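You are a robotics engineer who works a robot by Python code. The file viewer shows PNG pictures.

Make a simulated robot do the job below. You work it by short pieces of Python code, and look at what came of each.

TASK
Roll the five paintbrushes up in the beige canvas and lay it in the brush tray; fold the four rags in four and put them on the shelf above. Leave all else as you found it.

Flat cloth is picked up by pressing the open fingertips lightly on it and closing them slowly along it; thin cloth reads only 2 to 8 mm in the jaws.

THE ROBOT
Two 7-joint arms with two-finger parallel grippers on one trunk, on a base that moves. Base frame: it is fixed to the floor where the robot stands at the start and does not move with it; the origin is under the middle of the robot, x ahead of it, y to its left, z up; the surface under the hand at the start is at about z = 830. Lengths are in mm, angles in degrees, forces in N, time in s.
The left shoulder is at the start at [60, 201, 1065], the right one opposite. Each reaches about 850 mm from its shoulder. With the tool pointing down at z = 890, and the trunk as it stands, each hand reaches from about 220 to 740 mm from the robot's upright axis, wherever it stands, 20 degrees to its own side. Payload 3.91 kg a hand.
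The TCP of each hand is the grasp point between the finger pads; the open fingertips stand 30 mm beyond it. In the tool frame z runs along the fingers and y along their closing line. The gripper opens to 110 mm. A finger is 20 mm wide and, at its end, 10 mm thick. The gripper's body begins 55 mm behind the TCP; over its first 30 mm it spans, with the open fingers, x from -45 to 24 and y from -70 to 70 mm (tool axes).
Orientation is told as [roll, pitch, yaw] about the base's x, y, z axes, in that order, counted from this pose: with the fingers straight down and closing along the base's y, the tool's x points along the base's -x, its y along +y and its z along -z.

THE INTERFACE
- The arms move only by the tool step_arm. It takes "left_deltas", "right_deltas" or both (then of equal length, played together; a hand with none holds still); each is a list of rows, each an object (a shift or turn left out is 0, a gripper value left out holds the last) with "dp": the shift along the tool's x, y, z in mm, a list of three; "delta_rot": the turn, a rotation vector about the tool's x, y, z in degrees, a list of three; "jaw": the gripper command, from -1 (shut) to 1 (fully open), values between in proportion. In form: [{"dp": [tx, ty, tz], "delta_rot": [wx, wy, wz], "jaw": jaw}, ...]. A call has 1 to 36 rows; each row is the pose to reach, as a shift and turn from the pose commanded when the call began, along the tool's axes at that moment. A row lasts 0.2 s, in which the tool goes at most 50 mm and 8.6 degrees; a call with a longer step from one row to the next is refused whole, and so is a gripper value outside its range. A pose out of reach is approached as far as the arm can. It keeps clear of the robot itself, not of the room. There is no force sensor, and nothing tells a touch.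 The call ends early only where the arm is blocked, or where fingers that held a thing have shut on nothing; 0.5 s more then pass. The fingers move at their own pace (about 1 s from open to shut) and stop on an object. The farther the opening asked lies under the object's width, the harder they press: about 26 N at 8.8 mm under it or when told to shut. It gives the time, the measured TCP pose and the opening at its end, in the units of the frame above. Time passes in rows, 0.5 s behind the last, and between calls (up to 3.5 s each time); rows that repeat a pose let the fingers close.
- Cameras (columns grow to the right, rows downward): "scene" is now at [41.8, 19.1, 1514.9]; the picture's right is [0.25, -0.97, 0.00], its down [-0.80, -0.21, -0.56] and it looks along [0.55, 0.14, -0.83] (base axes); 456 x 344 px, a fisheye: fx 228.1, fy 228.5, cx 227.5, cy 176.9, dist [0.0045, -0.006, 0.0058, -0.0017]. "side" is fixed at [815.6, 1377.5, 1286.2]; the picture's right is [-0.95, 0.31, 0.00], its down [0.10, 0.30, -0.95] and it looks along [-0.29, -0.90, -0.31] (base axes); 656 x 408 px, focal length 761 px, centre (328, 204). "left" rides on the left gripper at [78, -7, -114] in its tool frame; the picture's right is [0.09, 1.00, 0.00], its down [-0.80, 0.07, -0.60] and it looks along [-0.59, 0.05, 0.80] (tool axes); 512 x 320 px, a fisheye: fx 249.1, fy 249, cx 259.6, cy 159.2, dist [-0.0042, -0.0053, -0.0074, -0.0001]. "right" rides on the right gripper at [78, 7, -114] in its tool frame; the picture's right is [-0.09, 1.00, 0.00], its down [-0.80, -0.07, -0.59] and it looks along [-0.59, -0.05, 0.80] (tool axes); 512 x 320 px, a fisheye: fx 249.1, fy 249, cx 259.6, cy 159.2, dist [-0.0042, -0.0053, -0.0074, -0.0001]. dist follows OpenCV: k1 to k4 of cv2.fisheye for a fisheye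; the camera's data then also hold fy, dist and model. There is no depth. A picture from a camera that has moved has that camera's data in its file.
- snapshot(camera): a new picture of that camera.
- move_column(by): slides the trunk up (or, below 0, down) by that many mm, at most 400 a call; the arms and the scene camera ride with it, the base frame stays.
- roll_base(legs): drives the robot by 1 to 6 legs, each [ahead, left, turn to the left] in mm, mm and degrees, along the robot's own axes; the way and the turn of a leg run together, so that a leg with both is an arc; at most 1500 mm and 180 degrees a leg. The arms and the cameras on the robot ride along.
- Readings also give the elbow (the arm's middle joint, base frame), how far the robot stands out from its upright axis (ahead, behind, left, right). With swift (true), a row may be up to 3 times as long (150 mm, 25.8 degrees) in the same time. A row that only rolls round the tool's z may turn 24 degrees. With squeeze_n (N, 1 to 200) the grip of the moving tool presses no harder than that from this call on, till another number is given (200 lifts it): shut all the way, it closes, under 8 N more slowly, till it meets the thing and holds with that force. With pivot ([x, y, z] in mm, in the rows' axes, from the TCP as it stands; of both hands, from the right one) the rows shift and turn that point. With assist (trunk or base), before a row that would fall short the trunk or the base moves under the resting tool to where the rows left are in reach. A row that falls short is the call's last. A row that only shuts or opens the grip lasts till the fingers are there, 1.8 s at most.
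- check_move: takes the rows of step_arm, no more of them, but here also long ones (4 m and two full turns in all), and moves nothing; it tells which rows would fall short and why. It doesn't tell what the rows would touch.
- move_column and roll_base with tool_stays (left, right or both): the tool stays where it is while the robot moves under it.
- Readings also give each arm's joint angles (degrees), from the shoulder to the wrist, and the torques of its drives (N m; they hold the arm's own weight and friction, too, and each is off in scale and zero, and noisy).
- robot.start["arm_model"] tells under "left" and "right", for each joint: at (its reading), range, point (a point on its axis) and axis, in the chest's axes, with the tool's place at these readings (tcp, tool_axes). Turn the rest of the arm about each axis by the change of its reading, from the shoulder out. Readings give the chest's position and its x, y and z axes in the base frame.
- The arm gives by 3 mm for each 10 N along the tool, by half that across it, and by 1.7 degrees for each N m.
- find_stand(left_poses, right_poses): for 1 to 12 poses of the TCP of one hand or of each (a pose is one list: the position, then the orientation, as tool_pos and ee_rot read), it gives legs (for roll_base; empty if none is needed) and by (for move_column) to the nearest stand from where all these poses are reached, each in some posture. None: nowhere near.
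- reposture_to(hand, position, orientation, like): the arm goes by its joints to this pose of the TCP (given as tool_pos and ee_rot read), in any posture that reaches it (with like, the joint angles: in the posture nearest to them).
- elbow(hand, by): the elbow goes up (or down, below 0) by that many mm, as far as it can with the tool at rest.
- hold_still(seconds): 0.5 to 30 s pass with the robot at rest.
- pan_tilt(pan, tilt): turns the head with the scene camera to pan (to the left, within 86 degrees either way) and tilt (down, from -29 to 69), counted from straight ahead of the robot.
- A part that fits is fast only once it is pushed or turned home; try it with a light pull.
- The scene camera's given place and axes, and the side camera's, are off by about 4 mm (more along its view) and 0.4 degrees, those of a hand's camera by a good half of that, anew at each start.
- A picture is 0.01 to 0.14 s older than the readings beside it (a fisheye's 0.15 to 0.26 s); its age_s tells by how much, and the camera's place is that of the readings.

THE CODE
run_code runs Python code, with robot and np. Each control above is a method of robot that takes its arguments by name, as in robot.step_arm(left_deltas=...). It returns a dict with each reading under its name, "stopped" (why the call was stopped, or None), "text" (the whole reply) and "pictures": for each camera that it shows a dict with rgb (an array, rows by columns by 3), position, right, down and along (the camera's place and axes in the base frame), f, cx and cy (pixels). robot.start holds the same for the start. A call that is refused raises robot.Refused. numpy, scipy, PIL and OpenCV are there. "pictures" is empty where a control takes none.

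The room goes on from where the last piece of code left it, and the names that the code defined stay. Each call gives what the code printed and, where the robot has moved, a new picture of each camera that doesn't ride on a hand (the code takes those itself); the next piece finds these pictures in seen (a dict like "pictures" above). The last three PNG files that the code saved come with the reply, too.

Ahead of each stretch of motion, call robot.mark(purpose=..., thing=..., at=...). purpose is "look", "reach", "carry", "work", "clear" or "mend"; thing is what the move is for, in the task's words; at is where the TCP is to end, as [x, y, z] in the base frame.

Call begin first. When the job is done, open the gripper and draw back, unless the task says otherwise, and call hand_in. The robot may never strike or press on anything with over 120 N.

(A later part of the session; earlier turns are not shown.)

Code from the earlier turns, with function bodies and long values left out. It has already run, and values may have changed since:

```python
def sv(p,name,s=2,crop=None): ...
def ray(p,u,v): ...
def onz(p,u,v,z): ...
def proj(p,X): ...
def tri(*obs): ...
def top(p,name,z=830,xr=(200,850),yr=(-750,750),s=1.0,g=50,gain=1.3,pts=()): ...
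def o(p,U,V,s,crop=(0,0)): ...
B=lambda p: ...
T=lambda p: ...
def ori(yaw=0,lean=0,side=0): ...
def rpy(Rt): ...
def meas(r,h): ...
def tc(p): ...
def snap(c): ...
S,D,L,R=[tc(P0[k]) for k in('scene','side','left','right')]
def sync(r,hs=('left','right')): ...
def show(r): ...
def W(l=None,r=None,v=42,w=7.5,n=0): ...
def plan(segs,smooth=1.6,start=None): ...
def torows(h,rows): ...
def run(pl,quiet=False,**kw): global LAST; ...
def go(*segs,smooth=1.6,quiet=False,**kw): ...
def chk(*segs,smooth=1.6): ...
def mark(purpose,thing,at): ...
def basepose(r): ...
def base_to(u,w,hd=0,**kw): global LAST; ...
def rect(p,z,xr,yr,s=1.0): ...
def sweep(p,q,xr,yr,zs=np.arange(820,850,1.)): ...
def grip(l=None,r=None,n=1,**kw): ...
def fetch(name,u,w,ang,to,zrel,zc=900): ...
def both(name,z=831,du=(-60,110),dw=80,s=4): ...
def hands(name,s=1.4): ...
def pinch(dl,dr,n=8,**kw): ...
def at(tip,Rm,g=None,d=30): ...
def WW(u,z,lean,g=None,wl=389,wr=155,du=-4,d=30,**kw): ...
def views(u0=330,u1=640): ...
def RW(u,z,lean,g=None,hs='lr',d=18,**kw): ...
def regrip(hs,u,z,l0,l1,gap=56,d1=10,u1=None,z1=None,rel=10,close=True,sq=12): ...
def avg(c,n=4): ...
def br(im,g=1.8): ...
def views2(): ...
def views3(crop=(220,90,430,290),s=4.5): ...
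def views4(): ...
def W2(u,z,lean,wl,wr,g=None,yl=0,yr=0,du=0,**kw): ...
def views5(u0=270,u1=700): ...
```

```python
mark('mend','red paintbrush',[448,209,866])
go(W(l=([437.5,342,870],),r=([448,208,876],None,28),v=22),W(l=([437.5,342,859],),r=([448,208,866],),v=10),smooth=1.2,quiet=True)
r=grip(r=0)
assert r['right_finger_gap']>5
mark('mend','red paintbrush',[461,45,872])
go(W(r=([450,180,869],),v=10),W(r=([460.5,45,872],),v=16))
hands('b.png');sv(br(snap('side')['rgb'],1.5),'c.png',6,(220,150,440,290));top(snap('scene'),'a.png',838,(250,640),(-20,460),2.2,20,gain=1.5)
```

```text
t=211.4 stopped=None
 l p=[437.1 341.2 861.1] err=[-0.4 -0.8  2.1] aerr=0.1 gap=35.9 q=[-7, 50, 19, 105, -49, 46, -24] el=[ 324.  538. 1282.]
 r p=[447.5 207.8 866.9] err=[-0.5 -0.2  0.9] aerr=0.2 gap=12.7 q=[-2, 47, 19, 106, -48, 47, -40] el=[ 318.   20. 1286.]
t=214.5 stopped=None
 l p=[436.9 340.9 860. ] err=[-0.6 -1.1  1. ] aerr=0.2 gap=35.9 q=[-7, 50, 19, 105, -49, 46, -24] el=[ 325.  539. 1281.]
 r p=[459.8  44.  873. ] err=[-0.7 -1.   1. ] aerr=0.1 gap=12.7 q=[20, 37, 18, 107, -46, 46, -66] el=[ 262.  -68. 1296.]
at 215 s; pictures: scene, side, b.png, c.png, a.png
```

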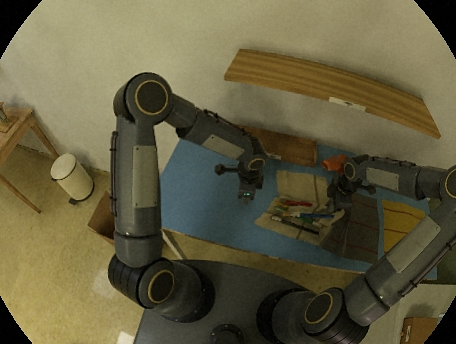

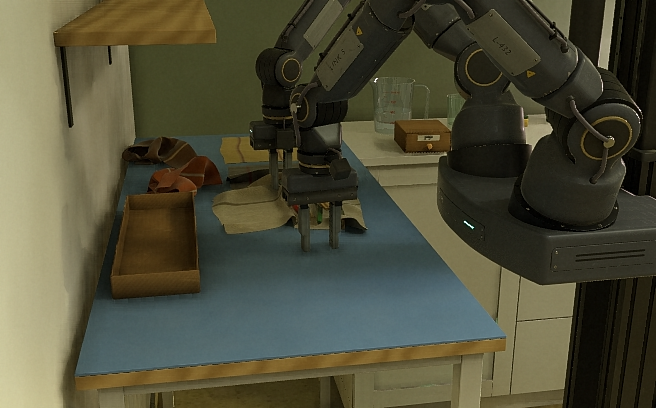

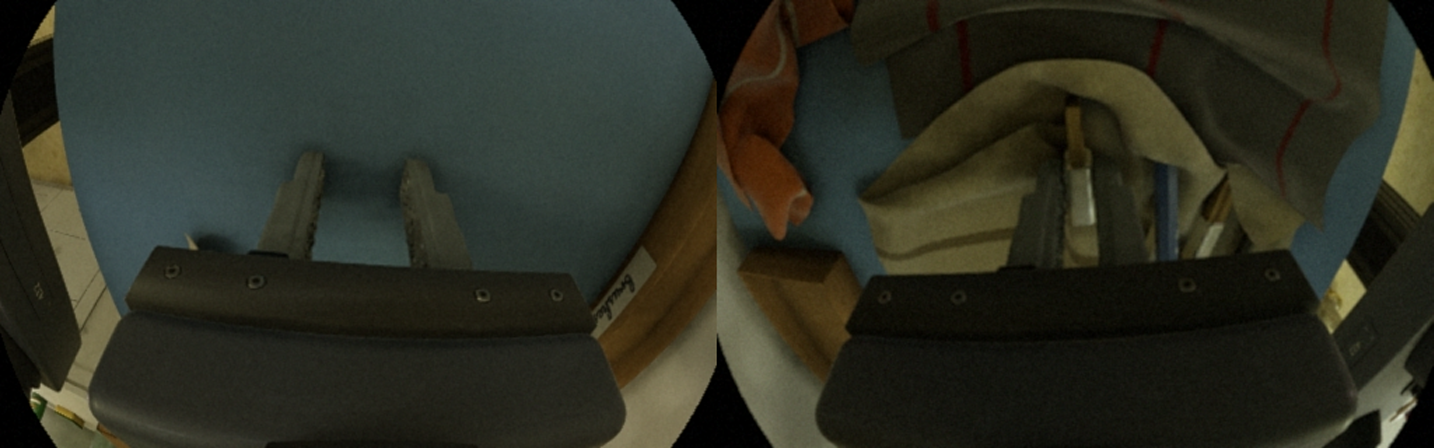

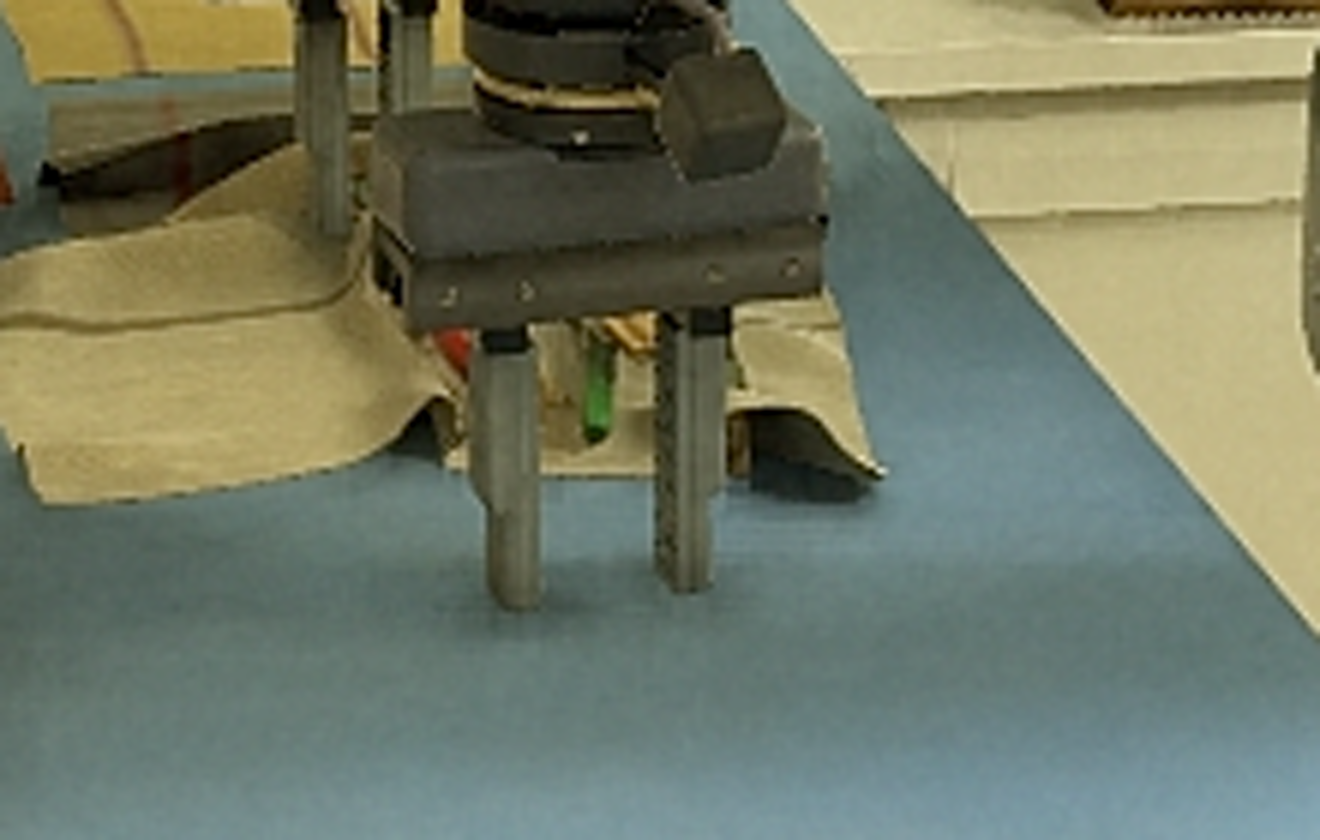

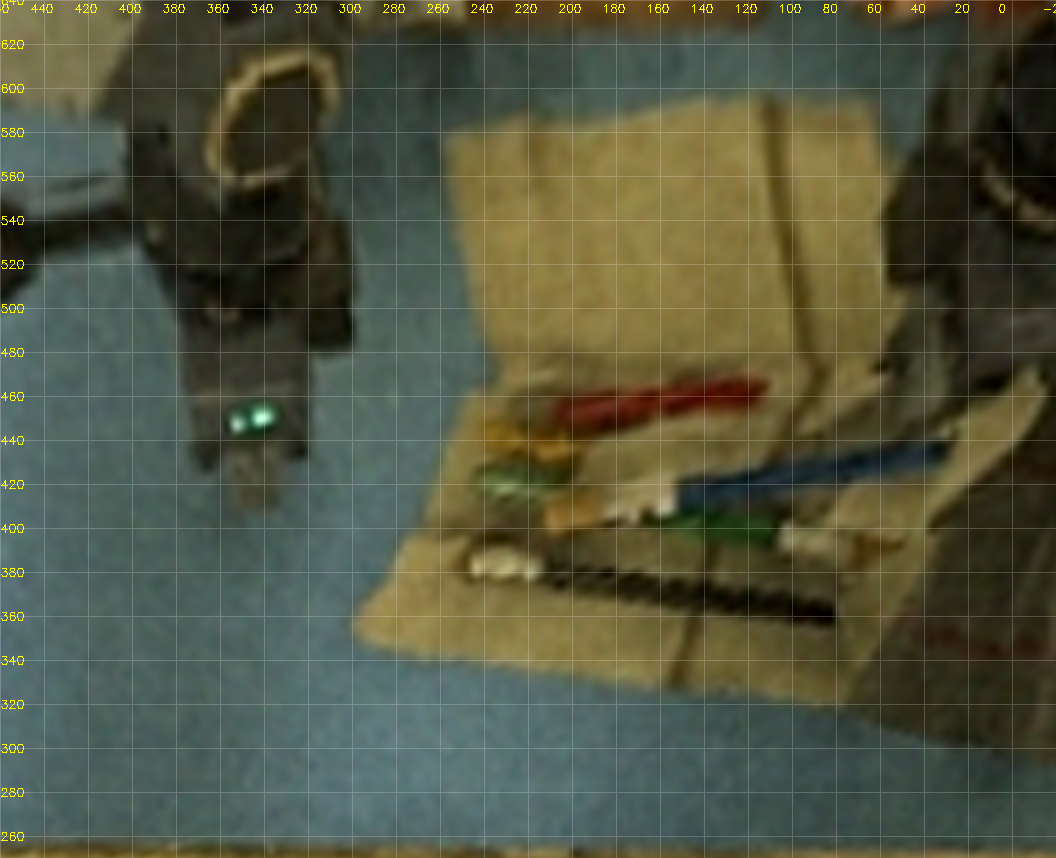

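```python
Rq=avg('right',3);sv(br(Rq['rgb'],2.2),'b.png',6,(160,30,380,200));top(snap('scene'),'a.png',833,(250,760),(-480,320),1.5,50,gain=1.6)
```

```text
at 215 s; pictures: b.png, a.png
```

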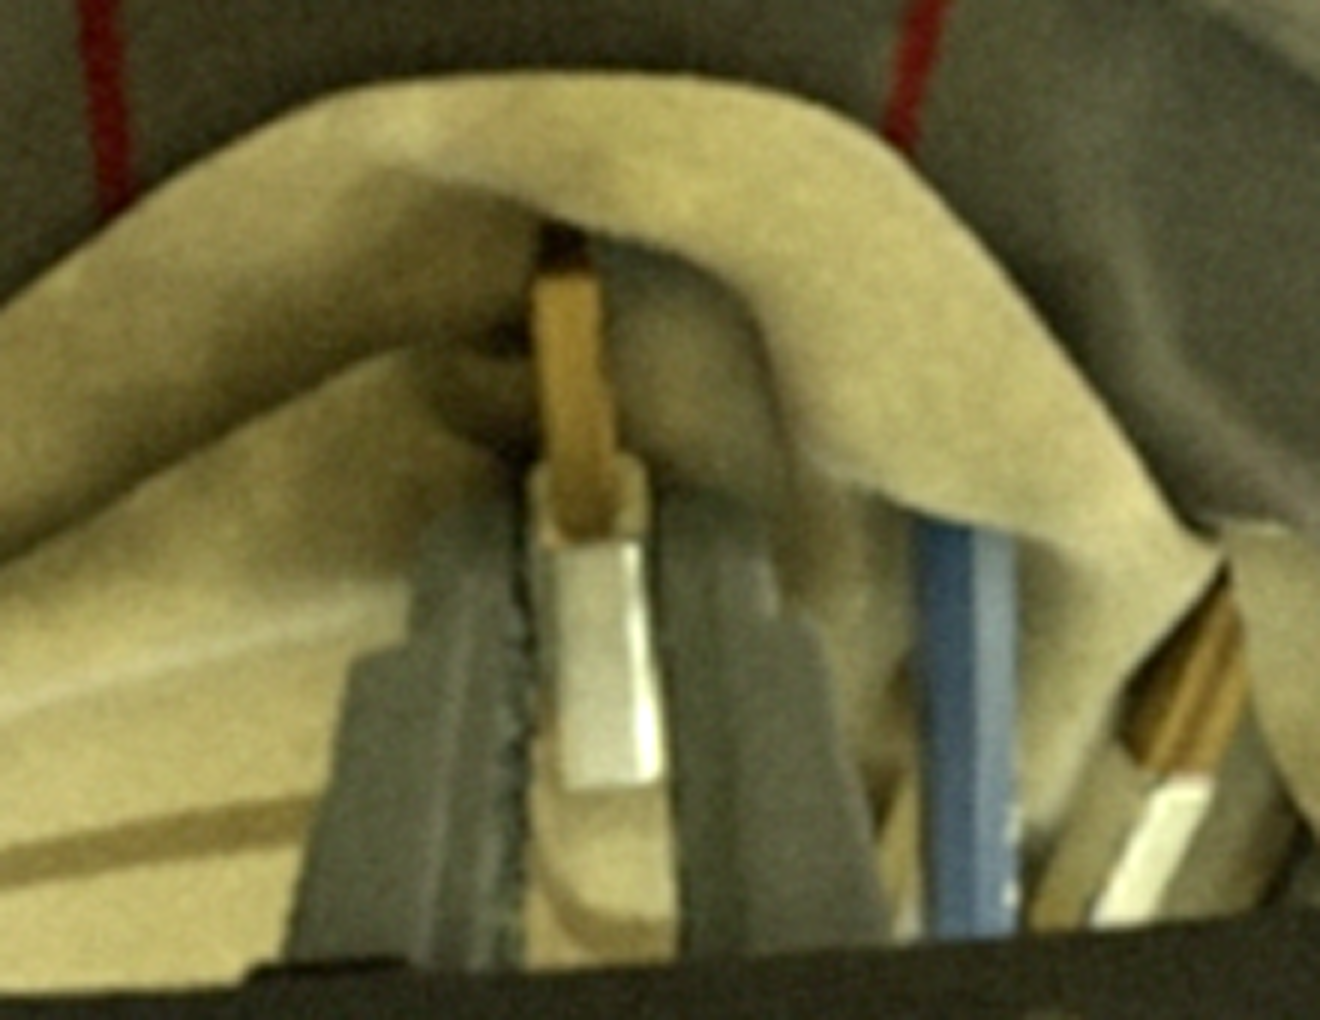

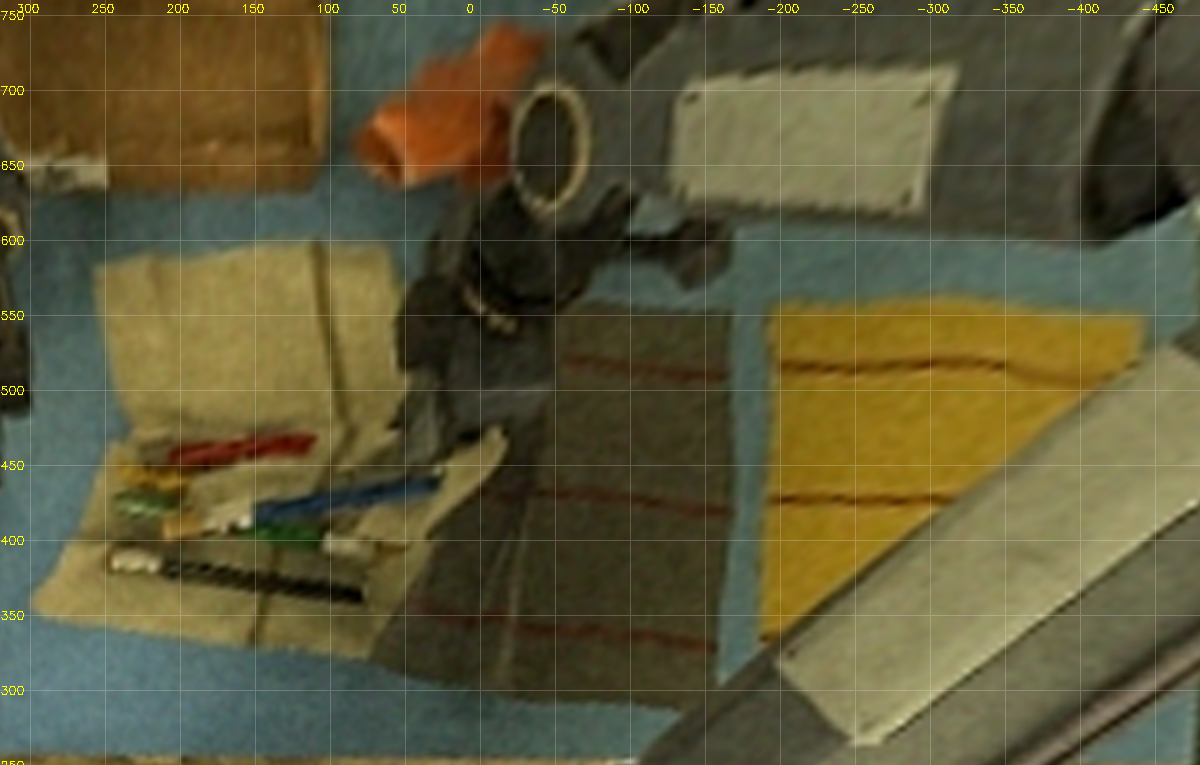

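```python
mark('mend','beige canvas',[478,225,905])
grip(r=24,quiet=True)
go(W(l=([440,338,895],),r=([460.5,45,905],),v=25),W(l=([478,226,905],ori(-90),40),r=([460.5,42,910],)))
both('a.png',838,(-120,70),80,4);hands('b.png');sv(br(snap('side')['rgb'],1.5),'c.png',6,(200,140,400,260))
```

```text
t=218.0 stopped=None
 l p=[477.6 226.2 906.1] err=[-0.4  0.2  1.1] aerr=0.3 gap=39.8 q=[-18, 59, 25, 83, -44, 62, -28] el=[ 344.  468. 1259.]
 r p=[460.   40.7 910.7] err=[-0.5 -1.3  0.7] aerr=0.2 gap=23.9 q=[20, 32, 21, 106, -41, 51, -69] el=[ 240.  -67. 1313.]
at 218 s; pictures: scene, side, a.png, b.png, c.png
```

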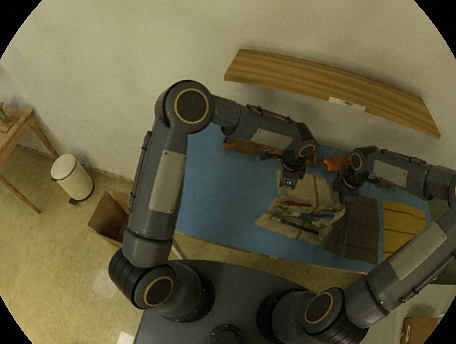

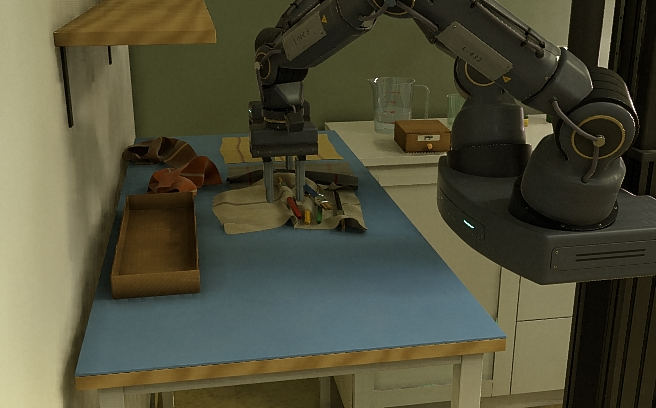

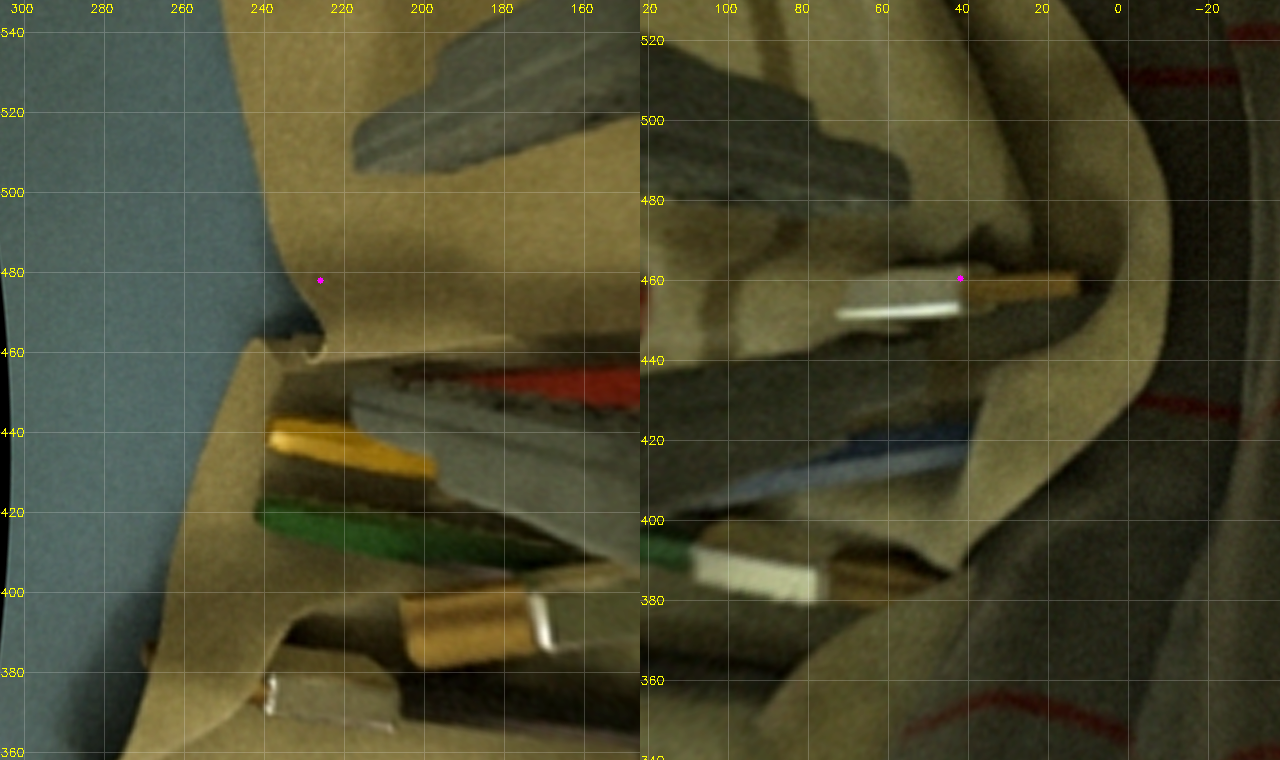

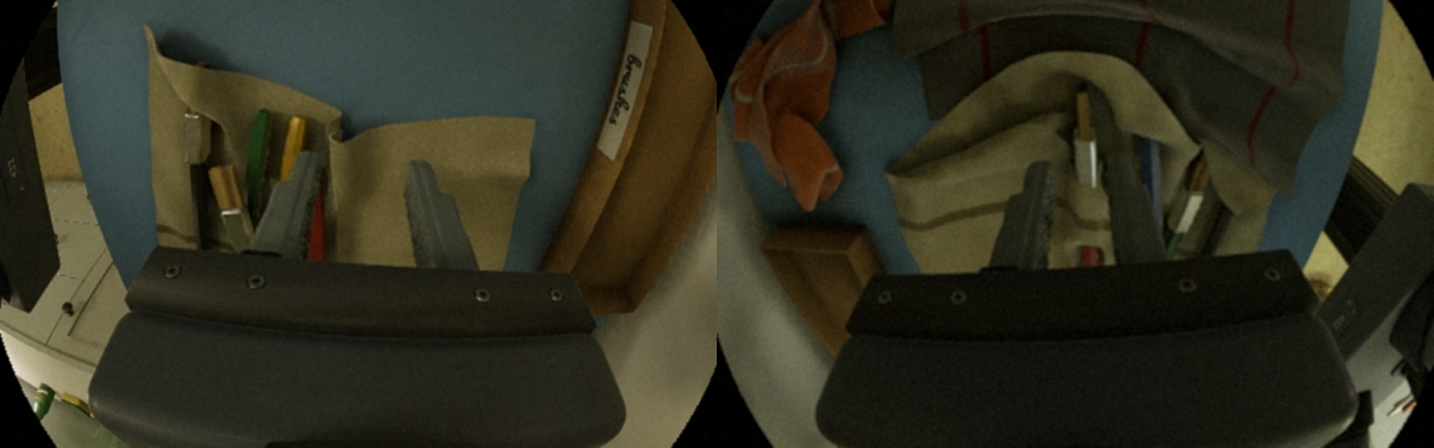

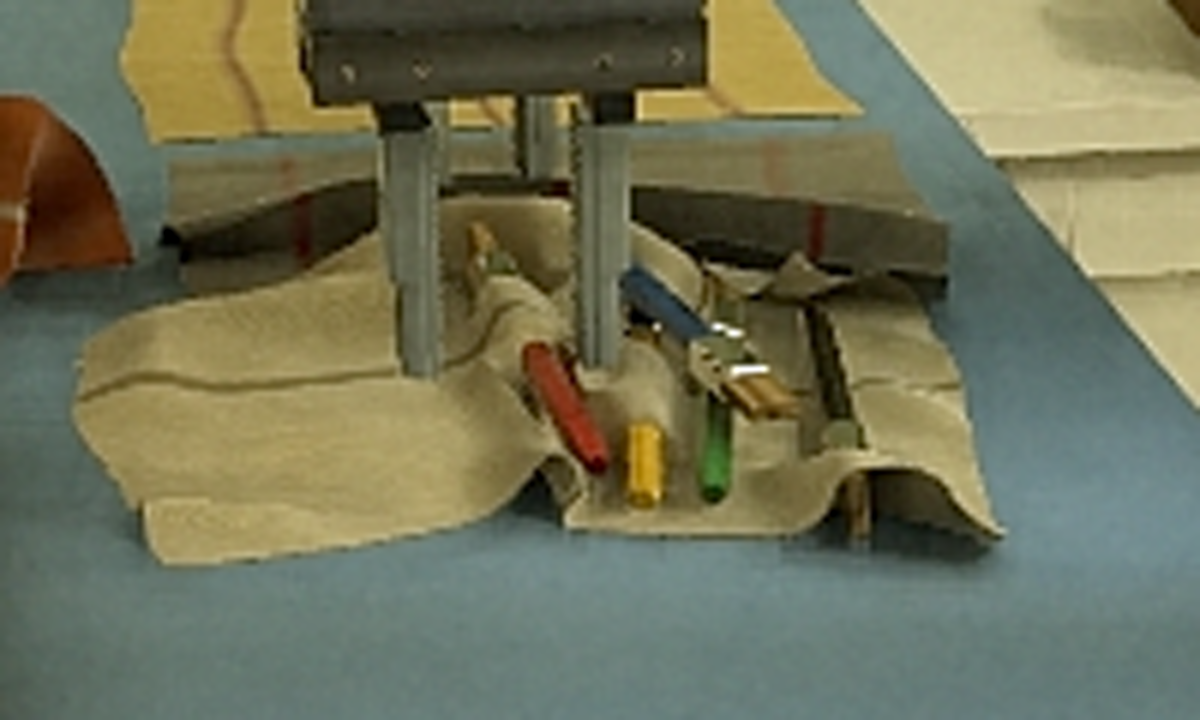

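```python
Rq=avg('right',2);Dq=avg('side',2)
sv(br(Rq['rgb'],2),'b.png',8,(200,40,330,190));sv(br(Dq['rgb'],1.7),'c.png',14,(260,160,330,225))
```

```text
at 218 s; pictures: b.png, c.png
```

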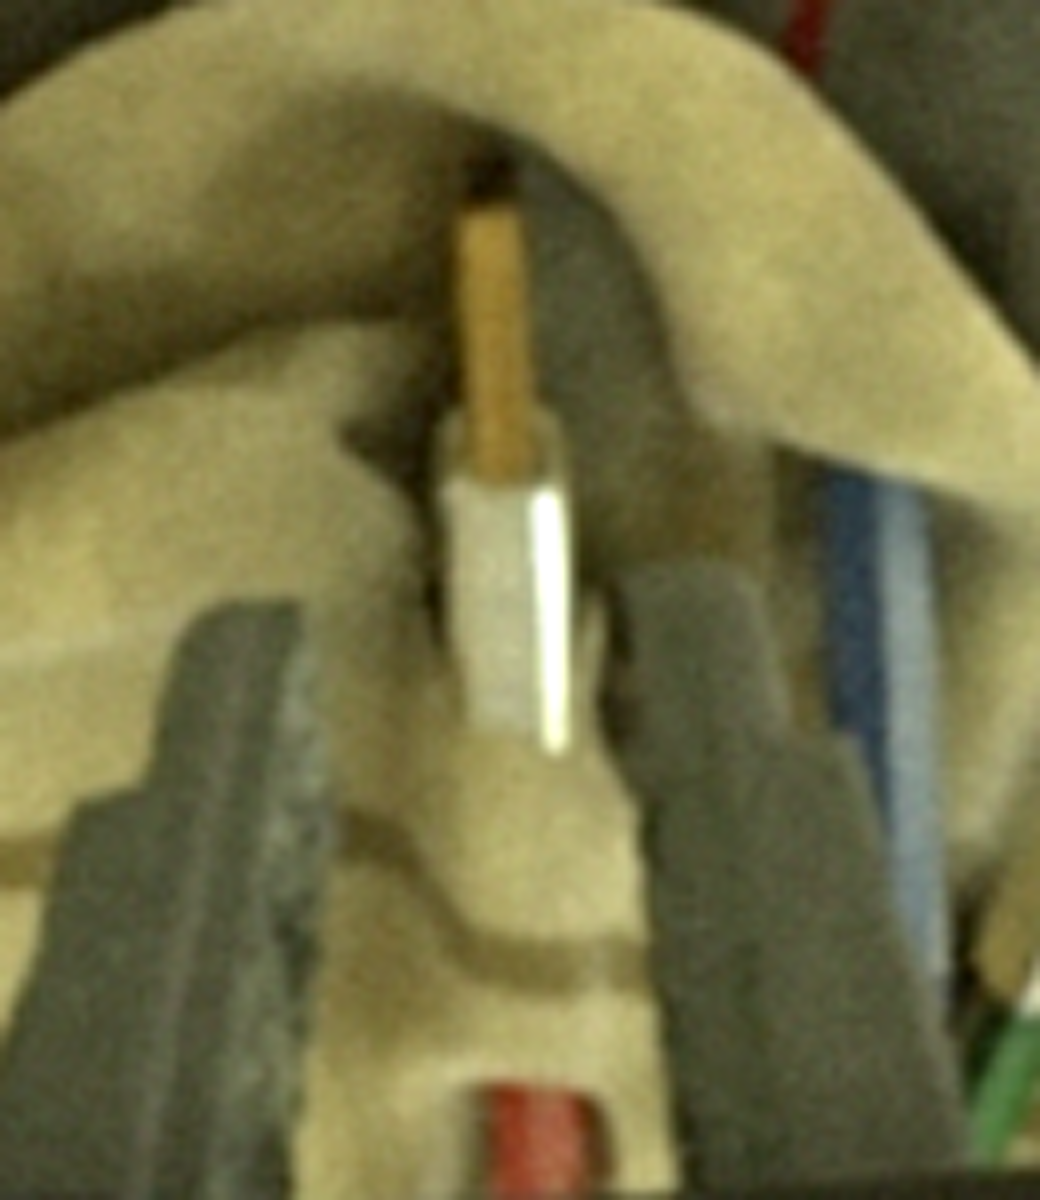

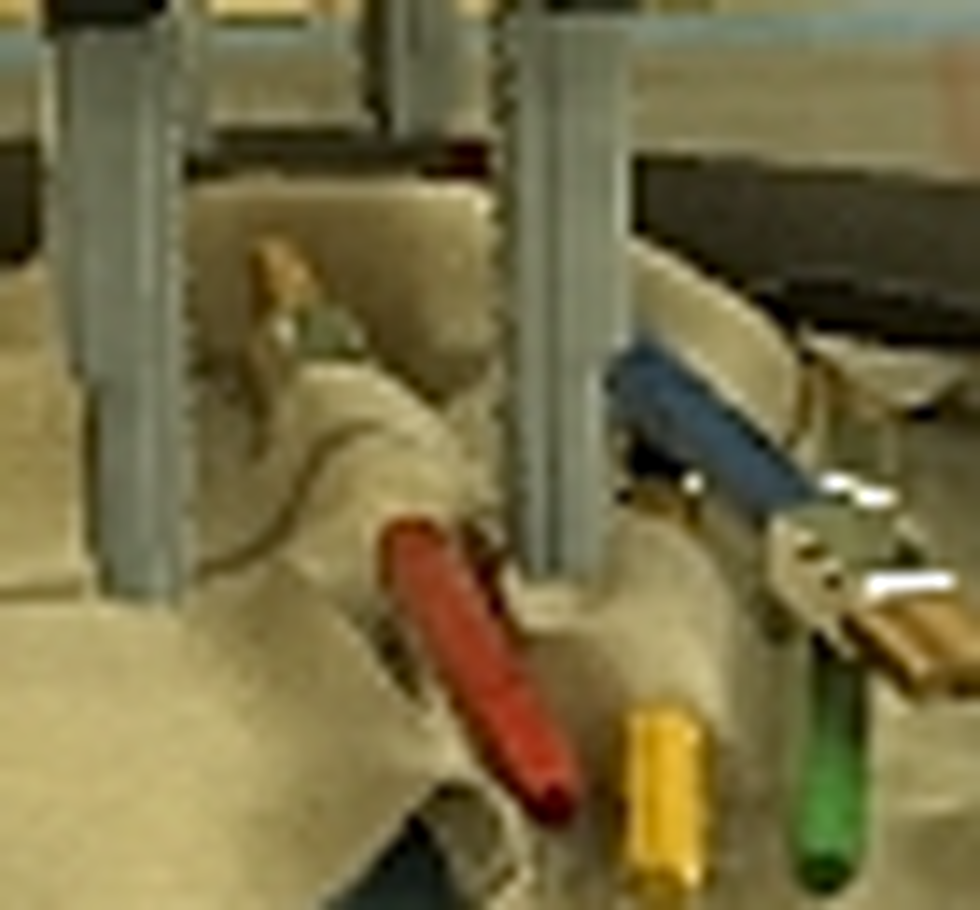

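```python
kn=[((282,424,831),(427.25,260.75)),((558,75,831),(231.25,201.25)),((556,-196,831),(224.75,163.25)),((258,669,830),(506.25,336.25))]
res=np.array([np.array(b)-proj(D,a) for a,b in kn]);print(res.round(1))
DOFF=res.mean(0)
_snap=snap
def snap(c):
    q=_snap(c)
    if c=='side': q['cx']+=DOFF[0];q['cy']+=DOFF[1]
    return q
Dq['cx']+=DOFF[0];Dq['cy']+=DOFF[1]
print(tri(o(Dq,312,308,14,(260,160)),o(Rq,505,482,8,(200,40))))
print(tri(o(Dq,278,240,14,(260,160)),o(Rq,490,208,8,(200,40))))
print(tri(o(Dq,410,520,14,(260,160)),o(Rq,540,1085,8,(200,40))))
```

```text
[[-1.1 -1.9]
 [-1.7 -2.7]
 [-0.3 -3.6]
 [-1.4  0.3]]
(array([456.7,  34.6, 854.1]), [[-0.4, 0.1], [1.2, 0.2]])
(array([458.1,   7.7, 856.5]), [[-0.5, 0.1], [1.6, 0.2]])
(array([452.8, 112.6, 847.2]), [[0.2, -0.0], [-0.4, -0.1]])
at 218 s; pictures: none, as the robot has not moved
```

```python
mark('mend','red paintbrush',[457,36,877])
go(W(l=([500,222,874],ori(-90),40),r=([457.5,37,890],ori(93.5),20),v=22),W(l=([500,222,859],),r=([457.5,37,876.5],),v=10),smooth=1.2,quiet=True)
r=grip(r=0,quiet=True)
r=pinch([-16,0,0],None)
mark('mend','beige canvas',[482,258,868])
go(W(l=([484,226,867],),r=([457.5,37,880],),v=8),W(l=([482,258,868],),v=10),smooth=1)
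hands('b.png');sv(br(snap('side')['rgb'],1.5),'c.png',6,(200,140,400,260));top(snap('scene'),'a.png',838,(250,640),(-20,460),2.2,20,gain=1.5)
```

```text
t=224.3 stopped=None
 l p=[484.3 221.8 861.1] err=[ 0.3 -0.2  2.1] aerr=0.2 gap=1.8 q=[-18, 64, 22, 82, -46, 57, -28] el=[ 359.  455. 1236.]
 r p=[457.3  36.1 877.1] err=[-0.2 -0.9  0.6] aerr=0.3 gap=10.9 q=[21, 36, 18, 107, -44, 46, -66] el=[ 256.  -69. 1299.]
t=226.2 stopped=None
 l p=[481.3 257.8 869.3] err=[-0.7 -0.2  1.3] aerr=0.2 gap=1.8 q=[-14, 60, 23, 87, -47, 57, -29] el=[ 353.  487. 1247.]
 r p=[457.1  36.6 880.7] err=[-0.4 -0.4  0.7] aerr=0.3 gap=10.9 q=[22, 35, 20, 107, -45, 47, -65] el=[ 254.  -73. 1299.]
at 228 s; pictures: scene, side, b.png, c.png, a.png
```

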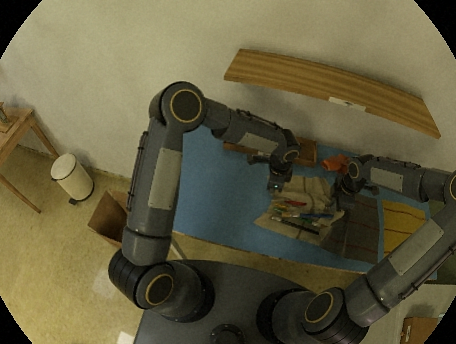

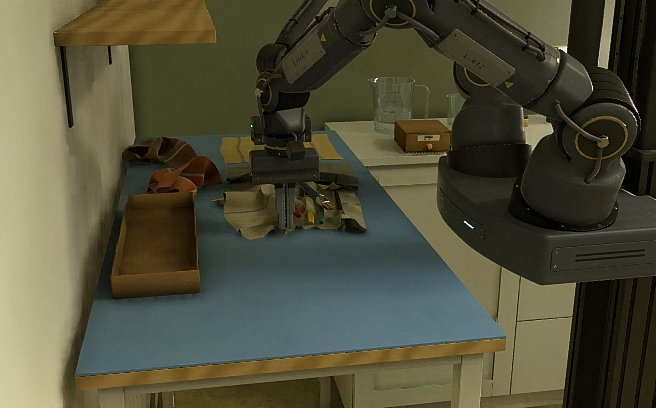

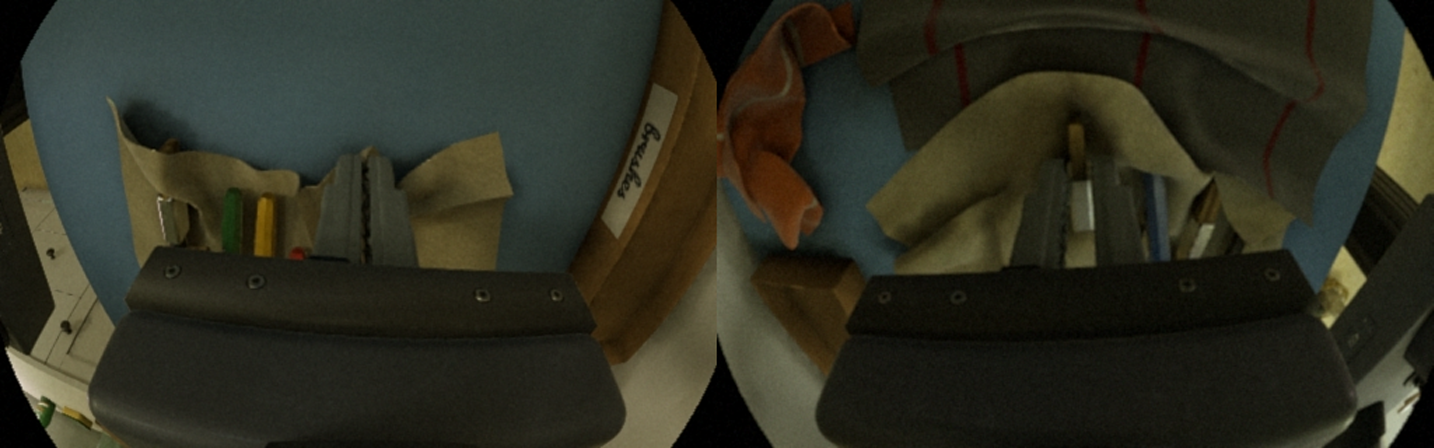

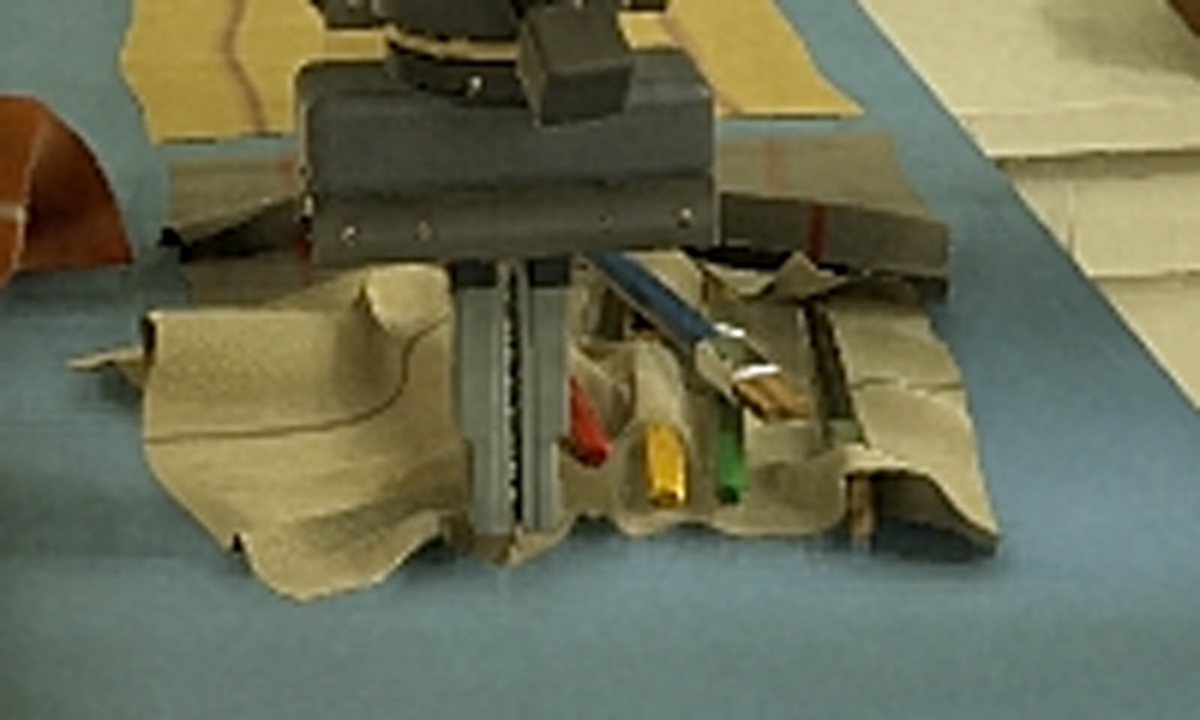

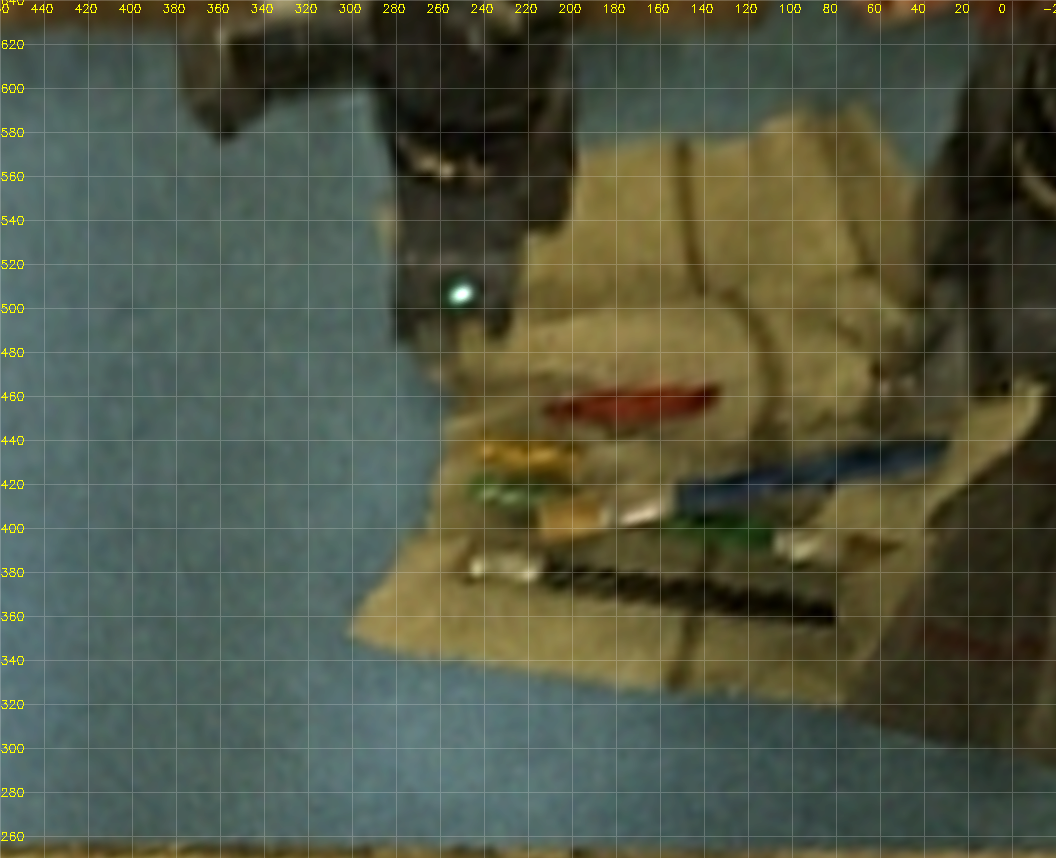

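```python
mark('mend','beige canvas',[470,392,868])
go(W(l=([470,392,868],),v=14))
hands('b.png');sv(br(snap('side')['rgb'],1.5),'c.png',5,(190,140,440,290));top(snap('scene'),'a.png',838,(250,640),(-60,460),2.2,20,gain=1.5)
```

```text
t=231.2 stopped=None
 l p=[469.  391.6 868.9] err=[-1.  -0.4  0.9] aerr=0.2 gap=1.8 q=[1, 48, 21, 102, -48, 50, -38] el=[ 318.  577. 1277.]
 r p=[457.   36.5 880.6] err=[-0.5 -0.5  0.6] aerr=0.3 gap=10.9 q=[22, 35, 20, 107, -45, 47, -65] el=[ 254.  -72. 1299.]
at 231 s; pictures: scene, side, b.png, c.png, a.png
```

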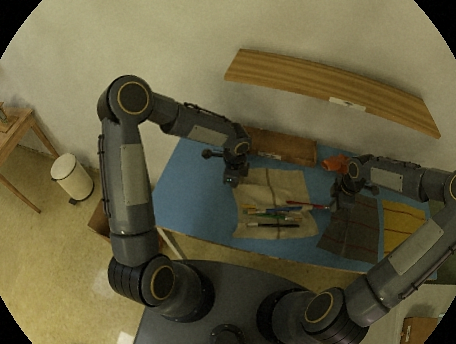

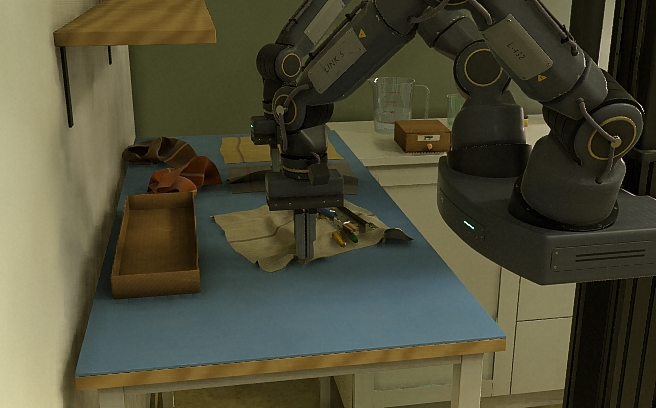

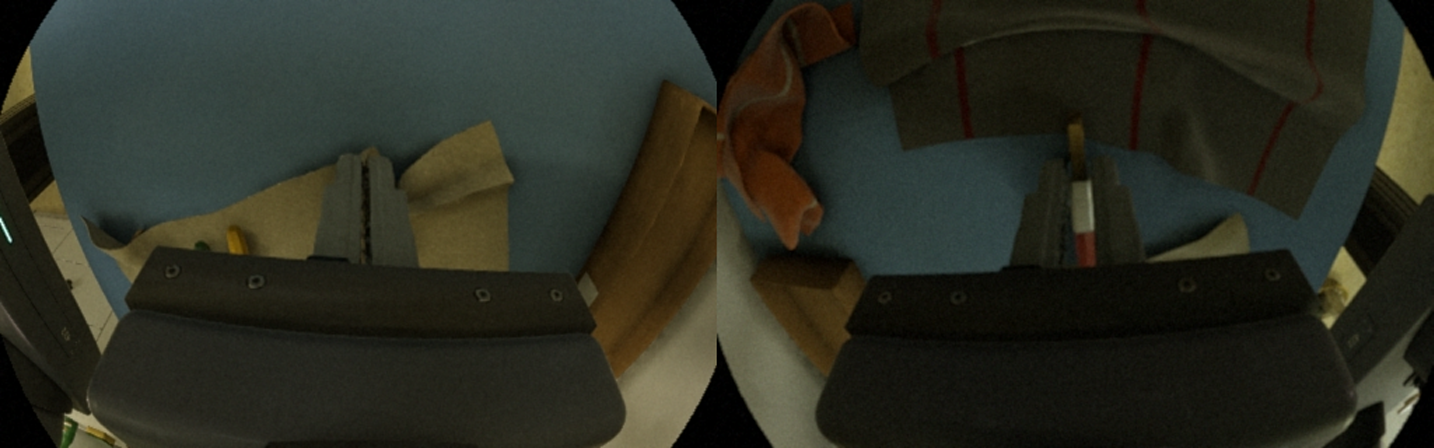

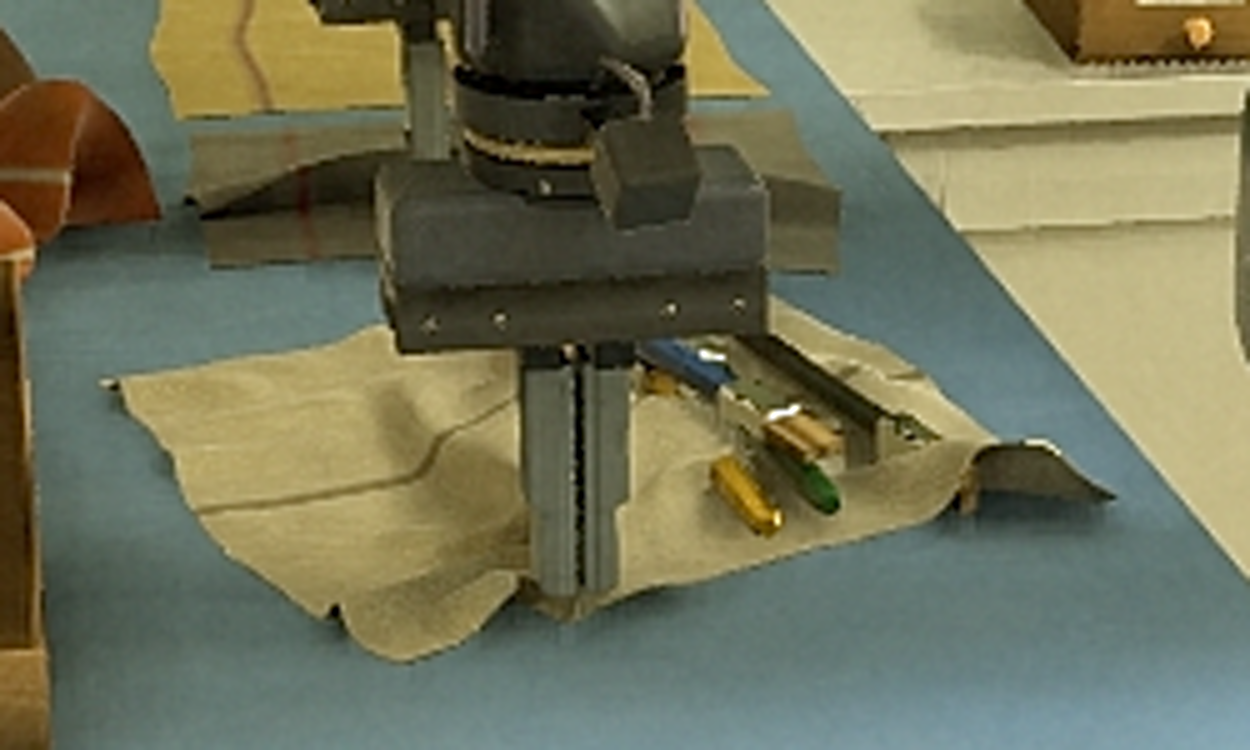

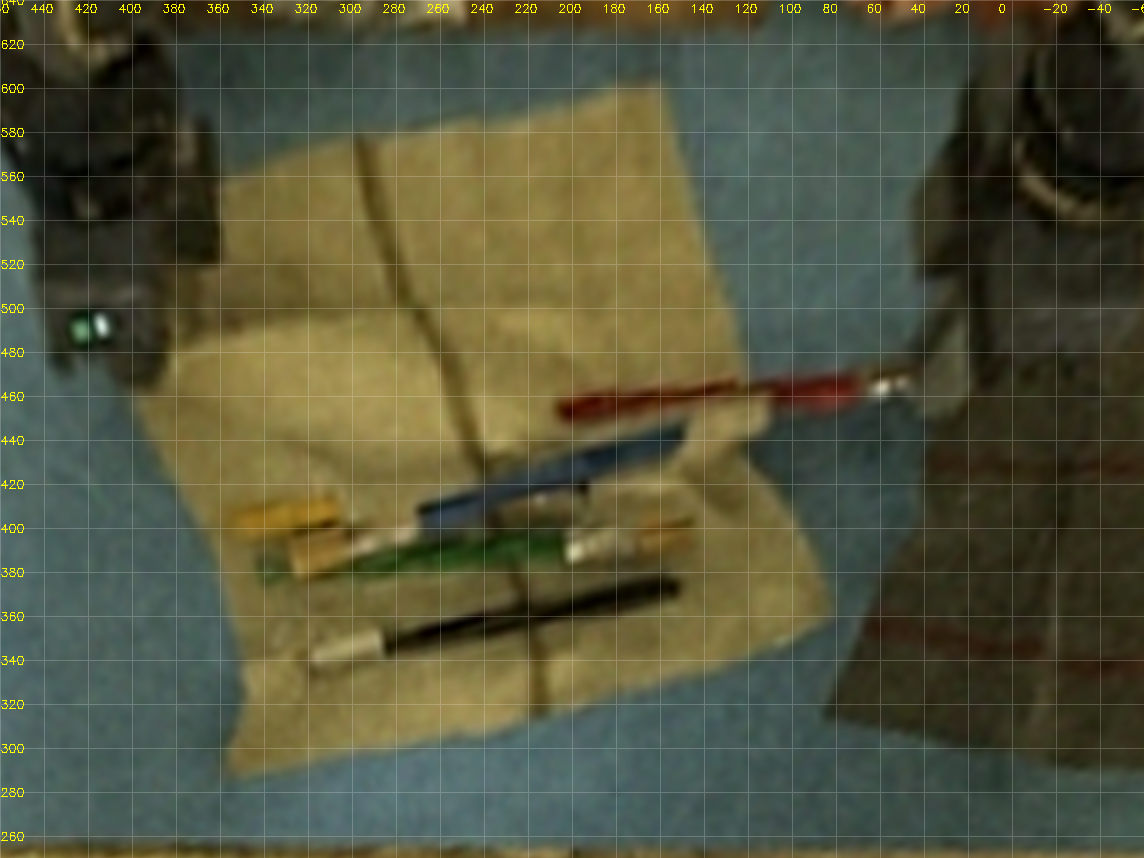

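```python
mark('mend','beige canvas',[505,392,859])
go(W(l=([482,392,859.5],),r=([457.5,30,905],),v=12),W(l=([506,392,859.5],None,46),n=4),smooth=1,quiet=True)
mark('mend','red paintbrush',[516,193,875])
go(W(l=([506,392,895],),r=([470,50,908],),v=30),W(l=([398,345,900],ori(-78),26),r=([516,193,900],ori(102)),v=35),W(r=([516,193,876],),v=14))
both('a.png',838,(-110,90),100,3.4);hands('b.png');top(snap('scene'),'c.png',838,(250,640),(-60,460),2.2,20,gain=1.5)
```

```text
t=235.8 stopped=None
 l p=[397.2 344.8 900.7] err=[-0.8 -0.2  0.7] aerr=0.2 gap=25.0 q=[-9, 41, 21, 113, -45, 48, -15] el=[ 288.  549. 1316.]
 r p=[515.4 192.5 877.3] err=[-0.6 -0.5  1.3] aerr=0.3 gap=10.9 q=[2, 51, 22, 92, -46, 55, -57] el=[ 334.   10. 1263.]
at 236 s; pictures: scene, side, a.png, b.png, c.png
```

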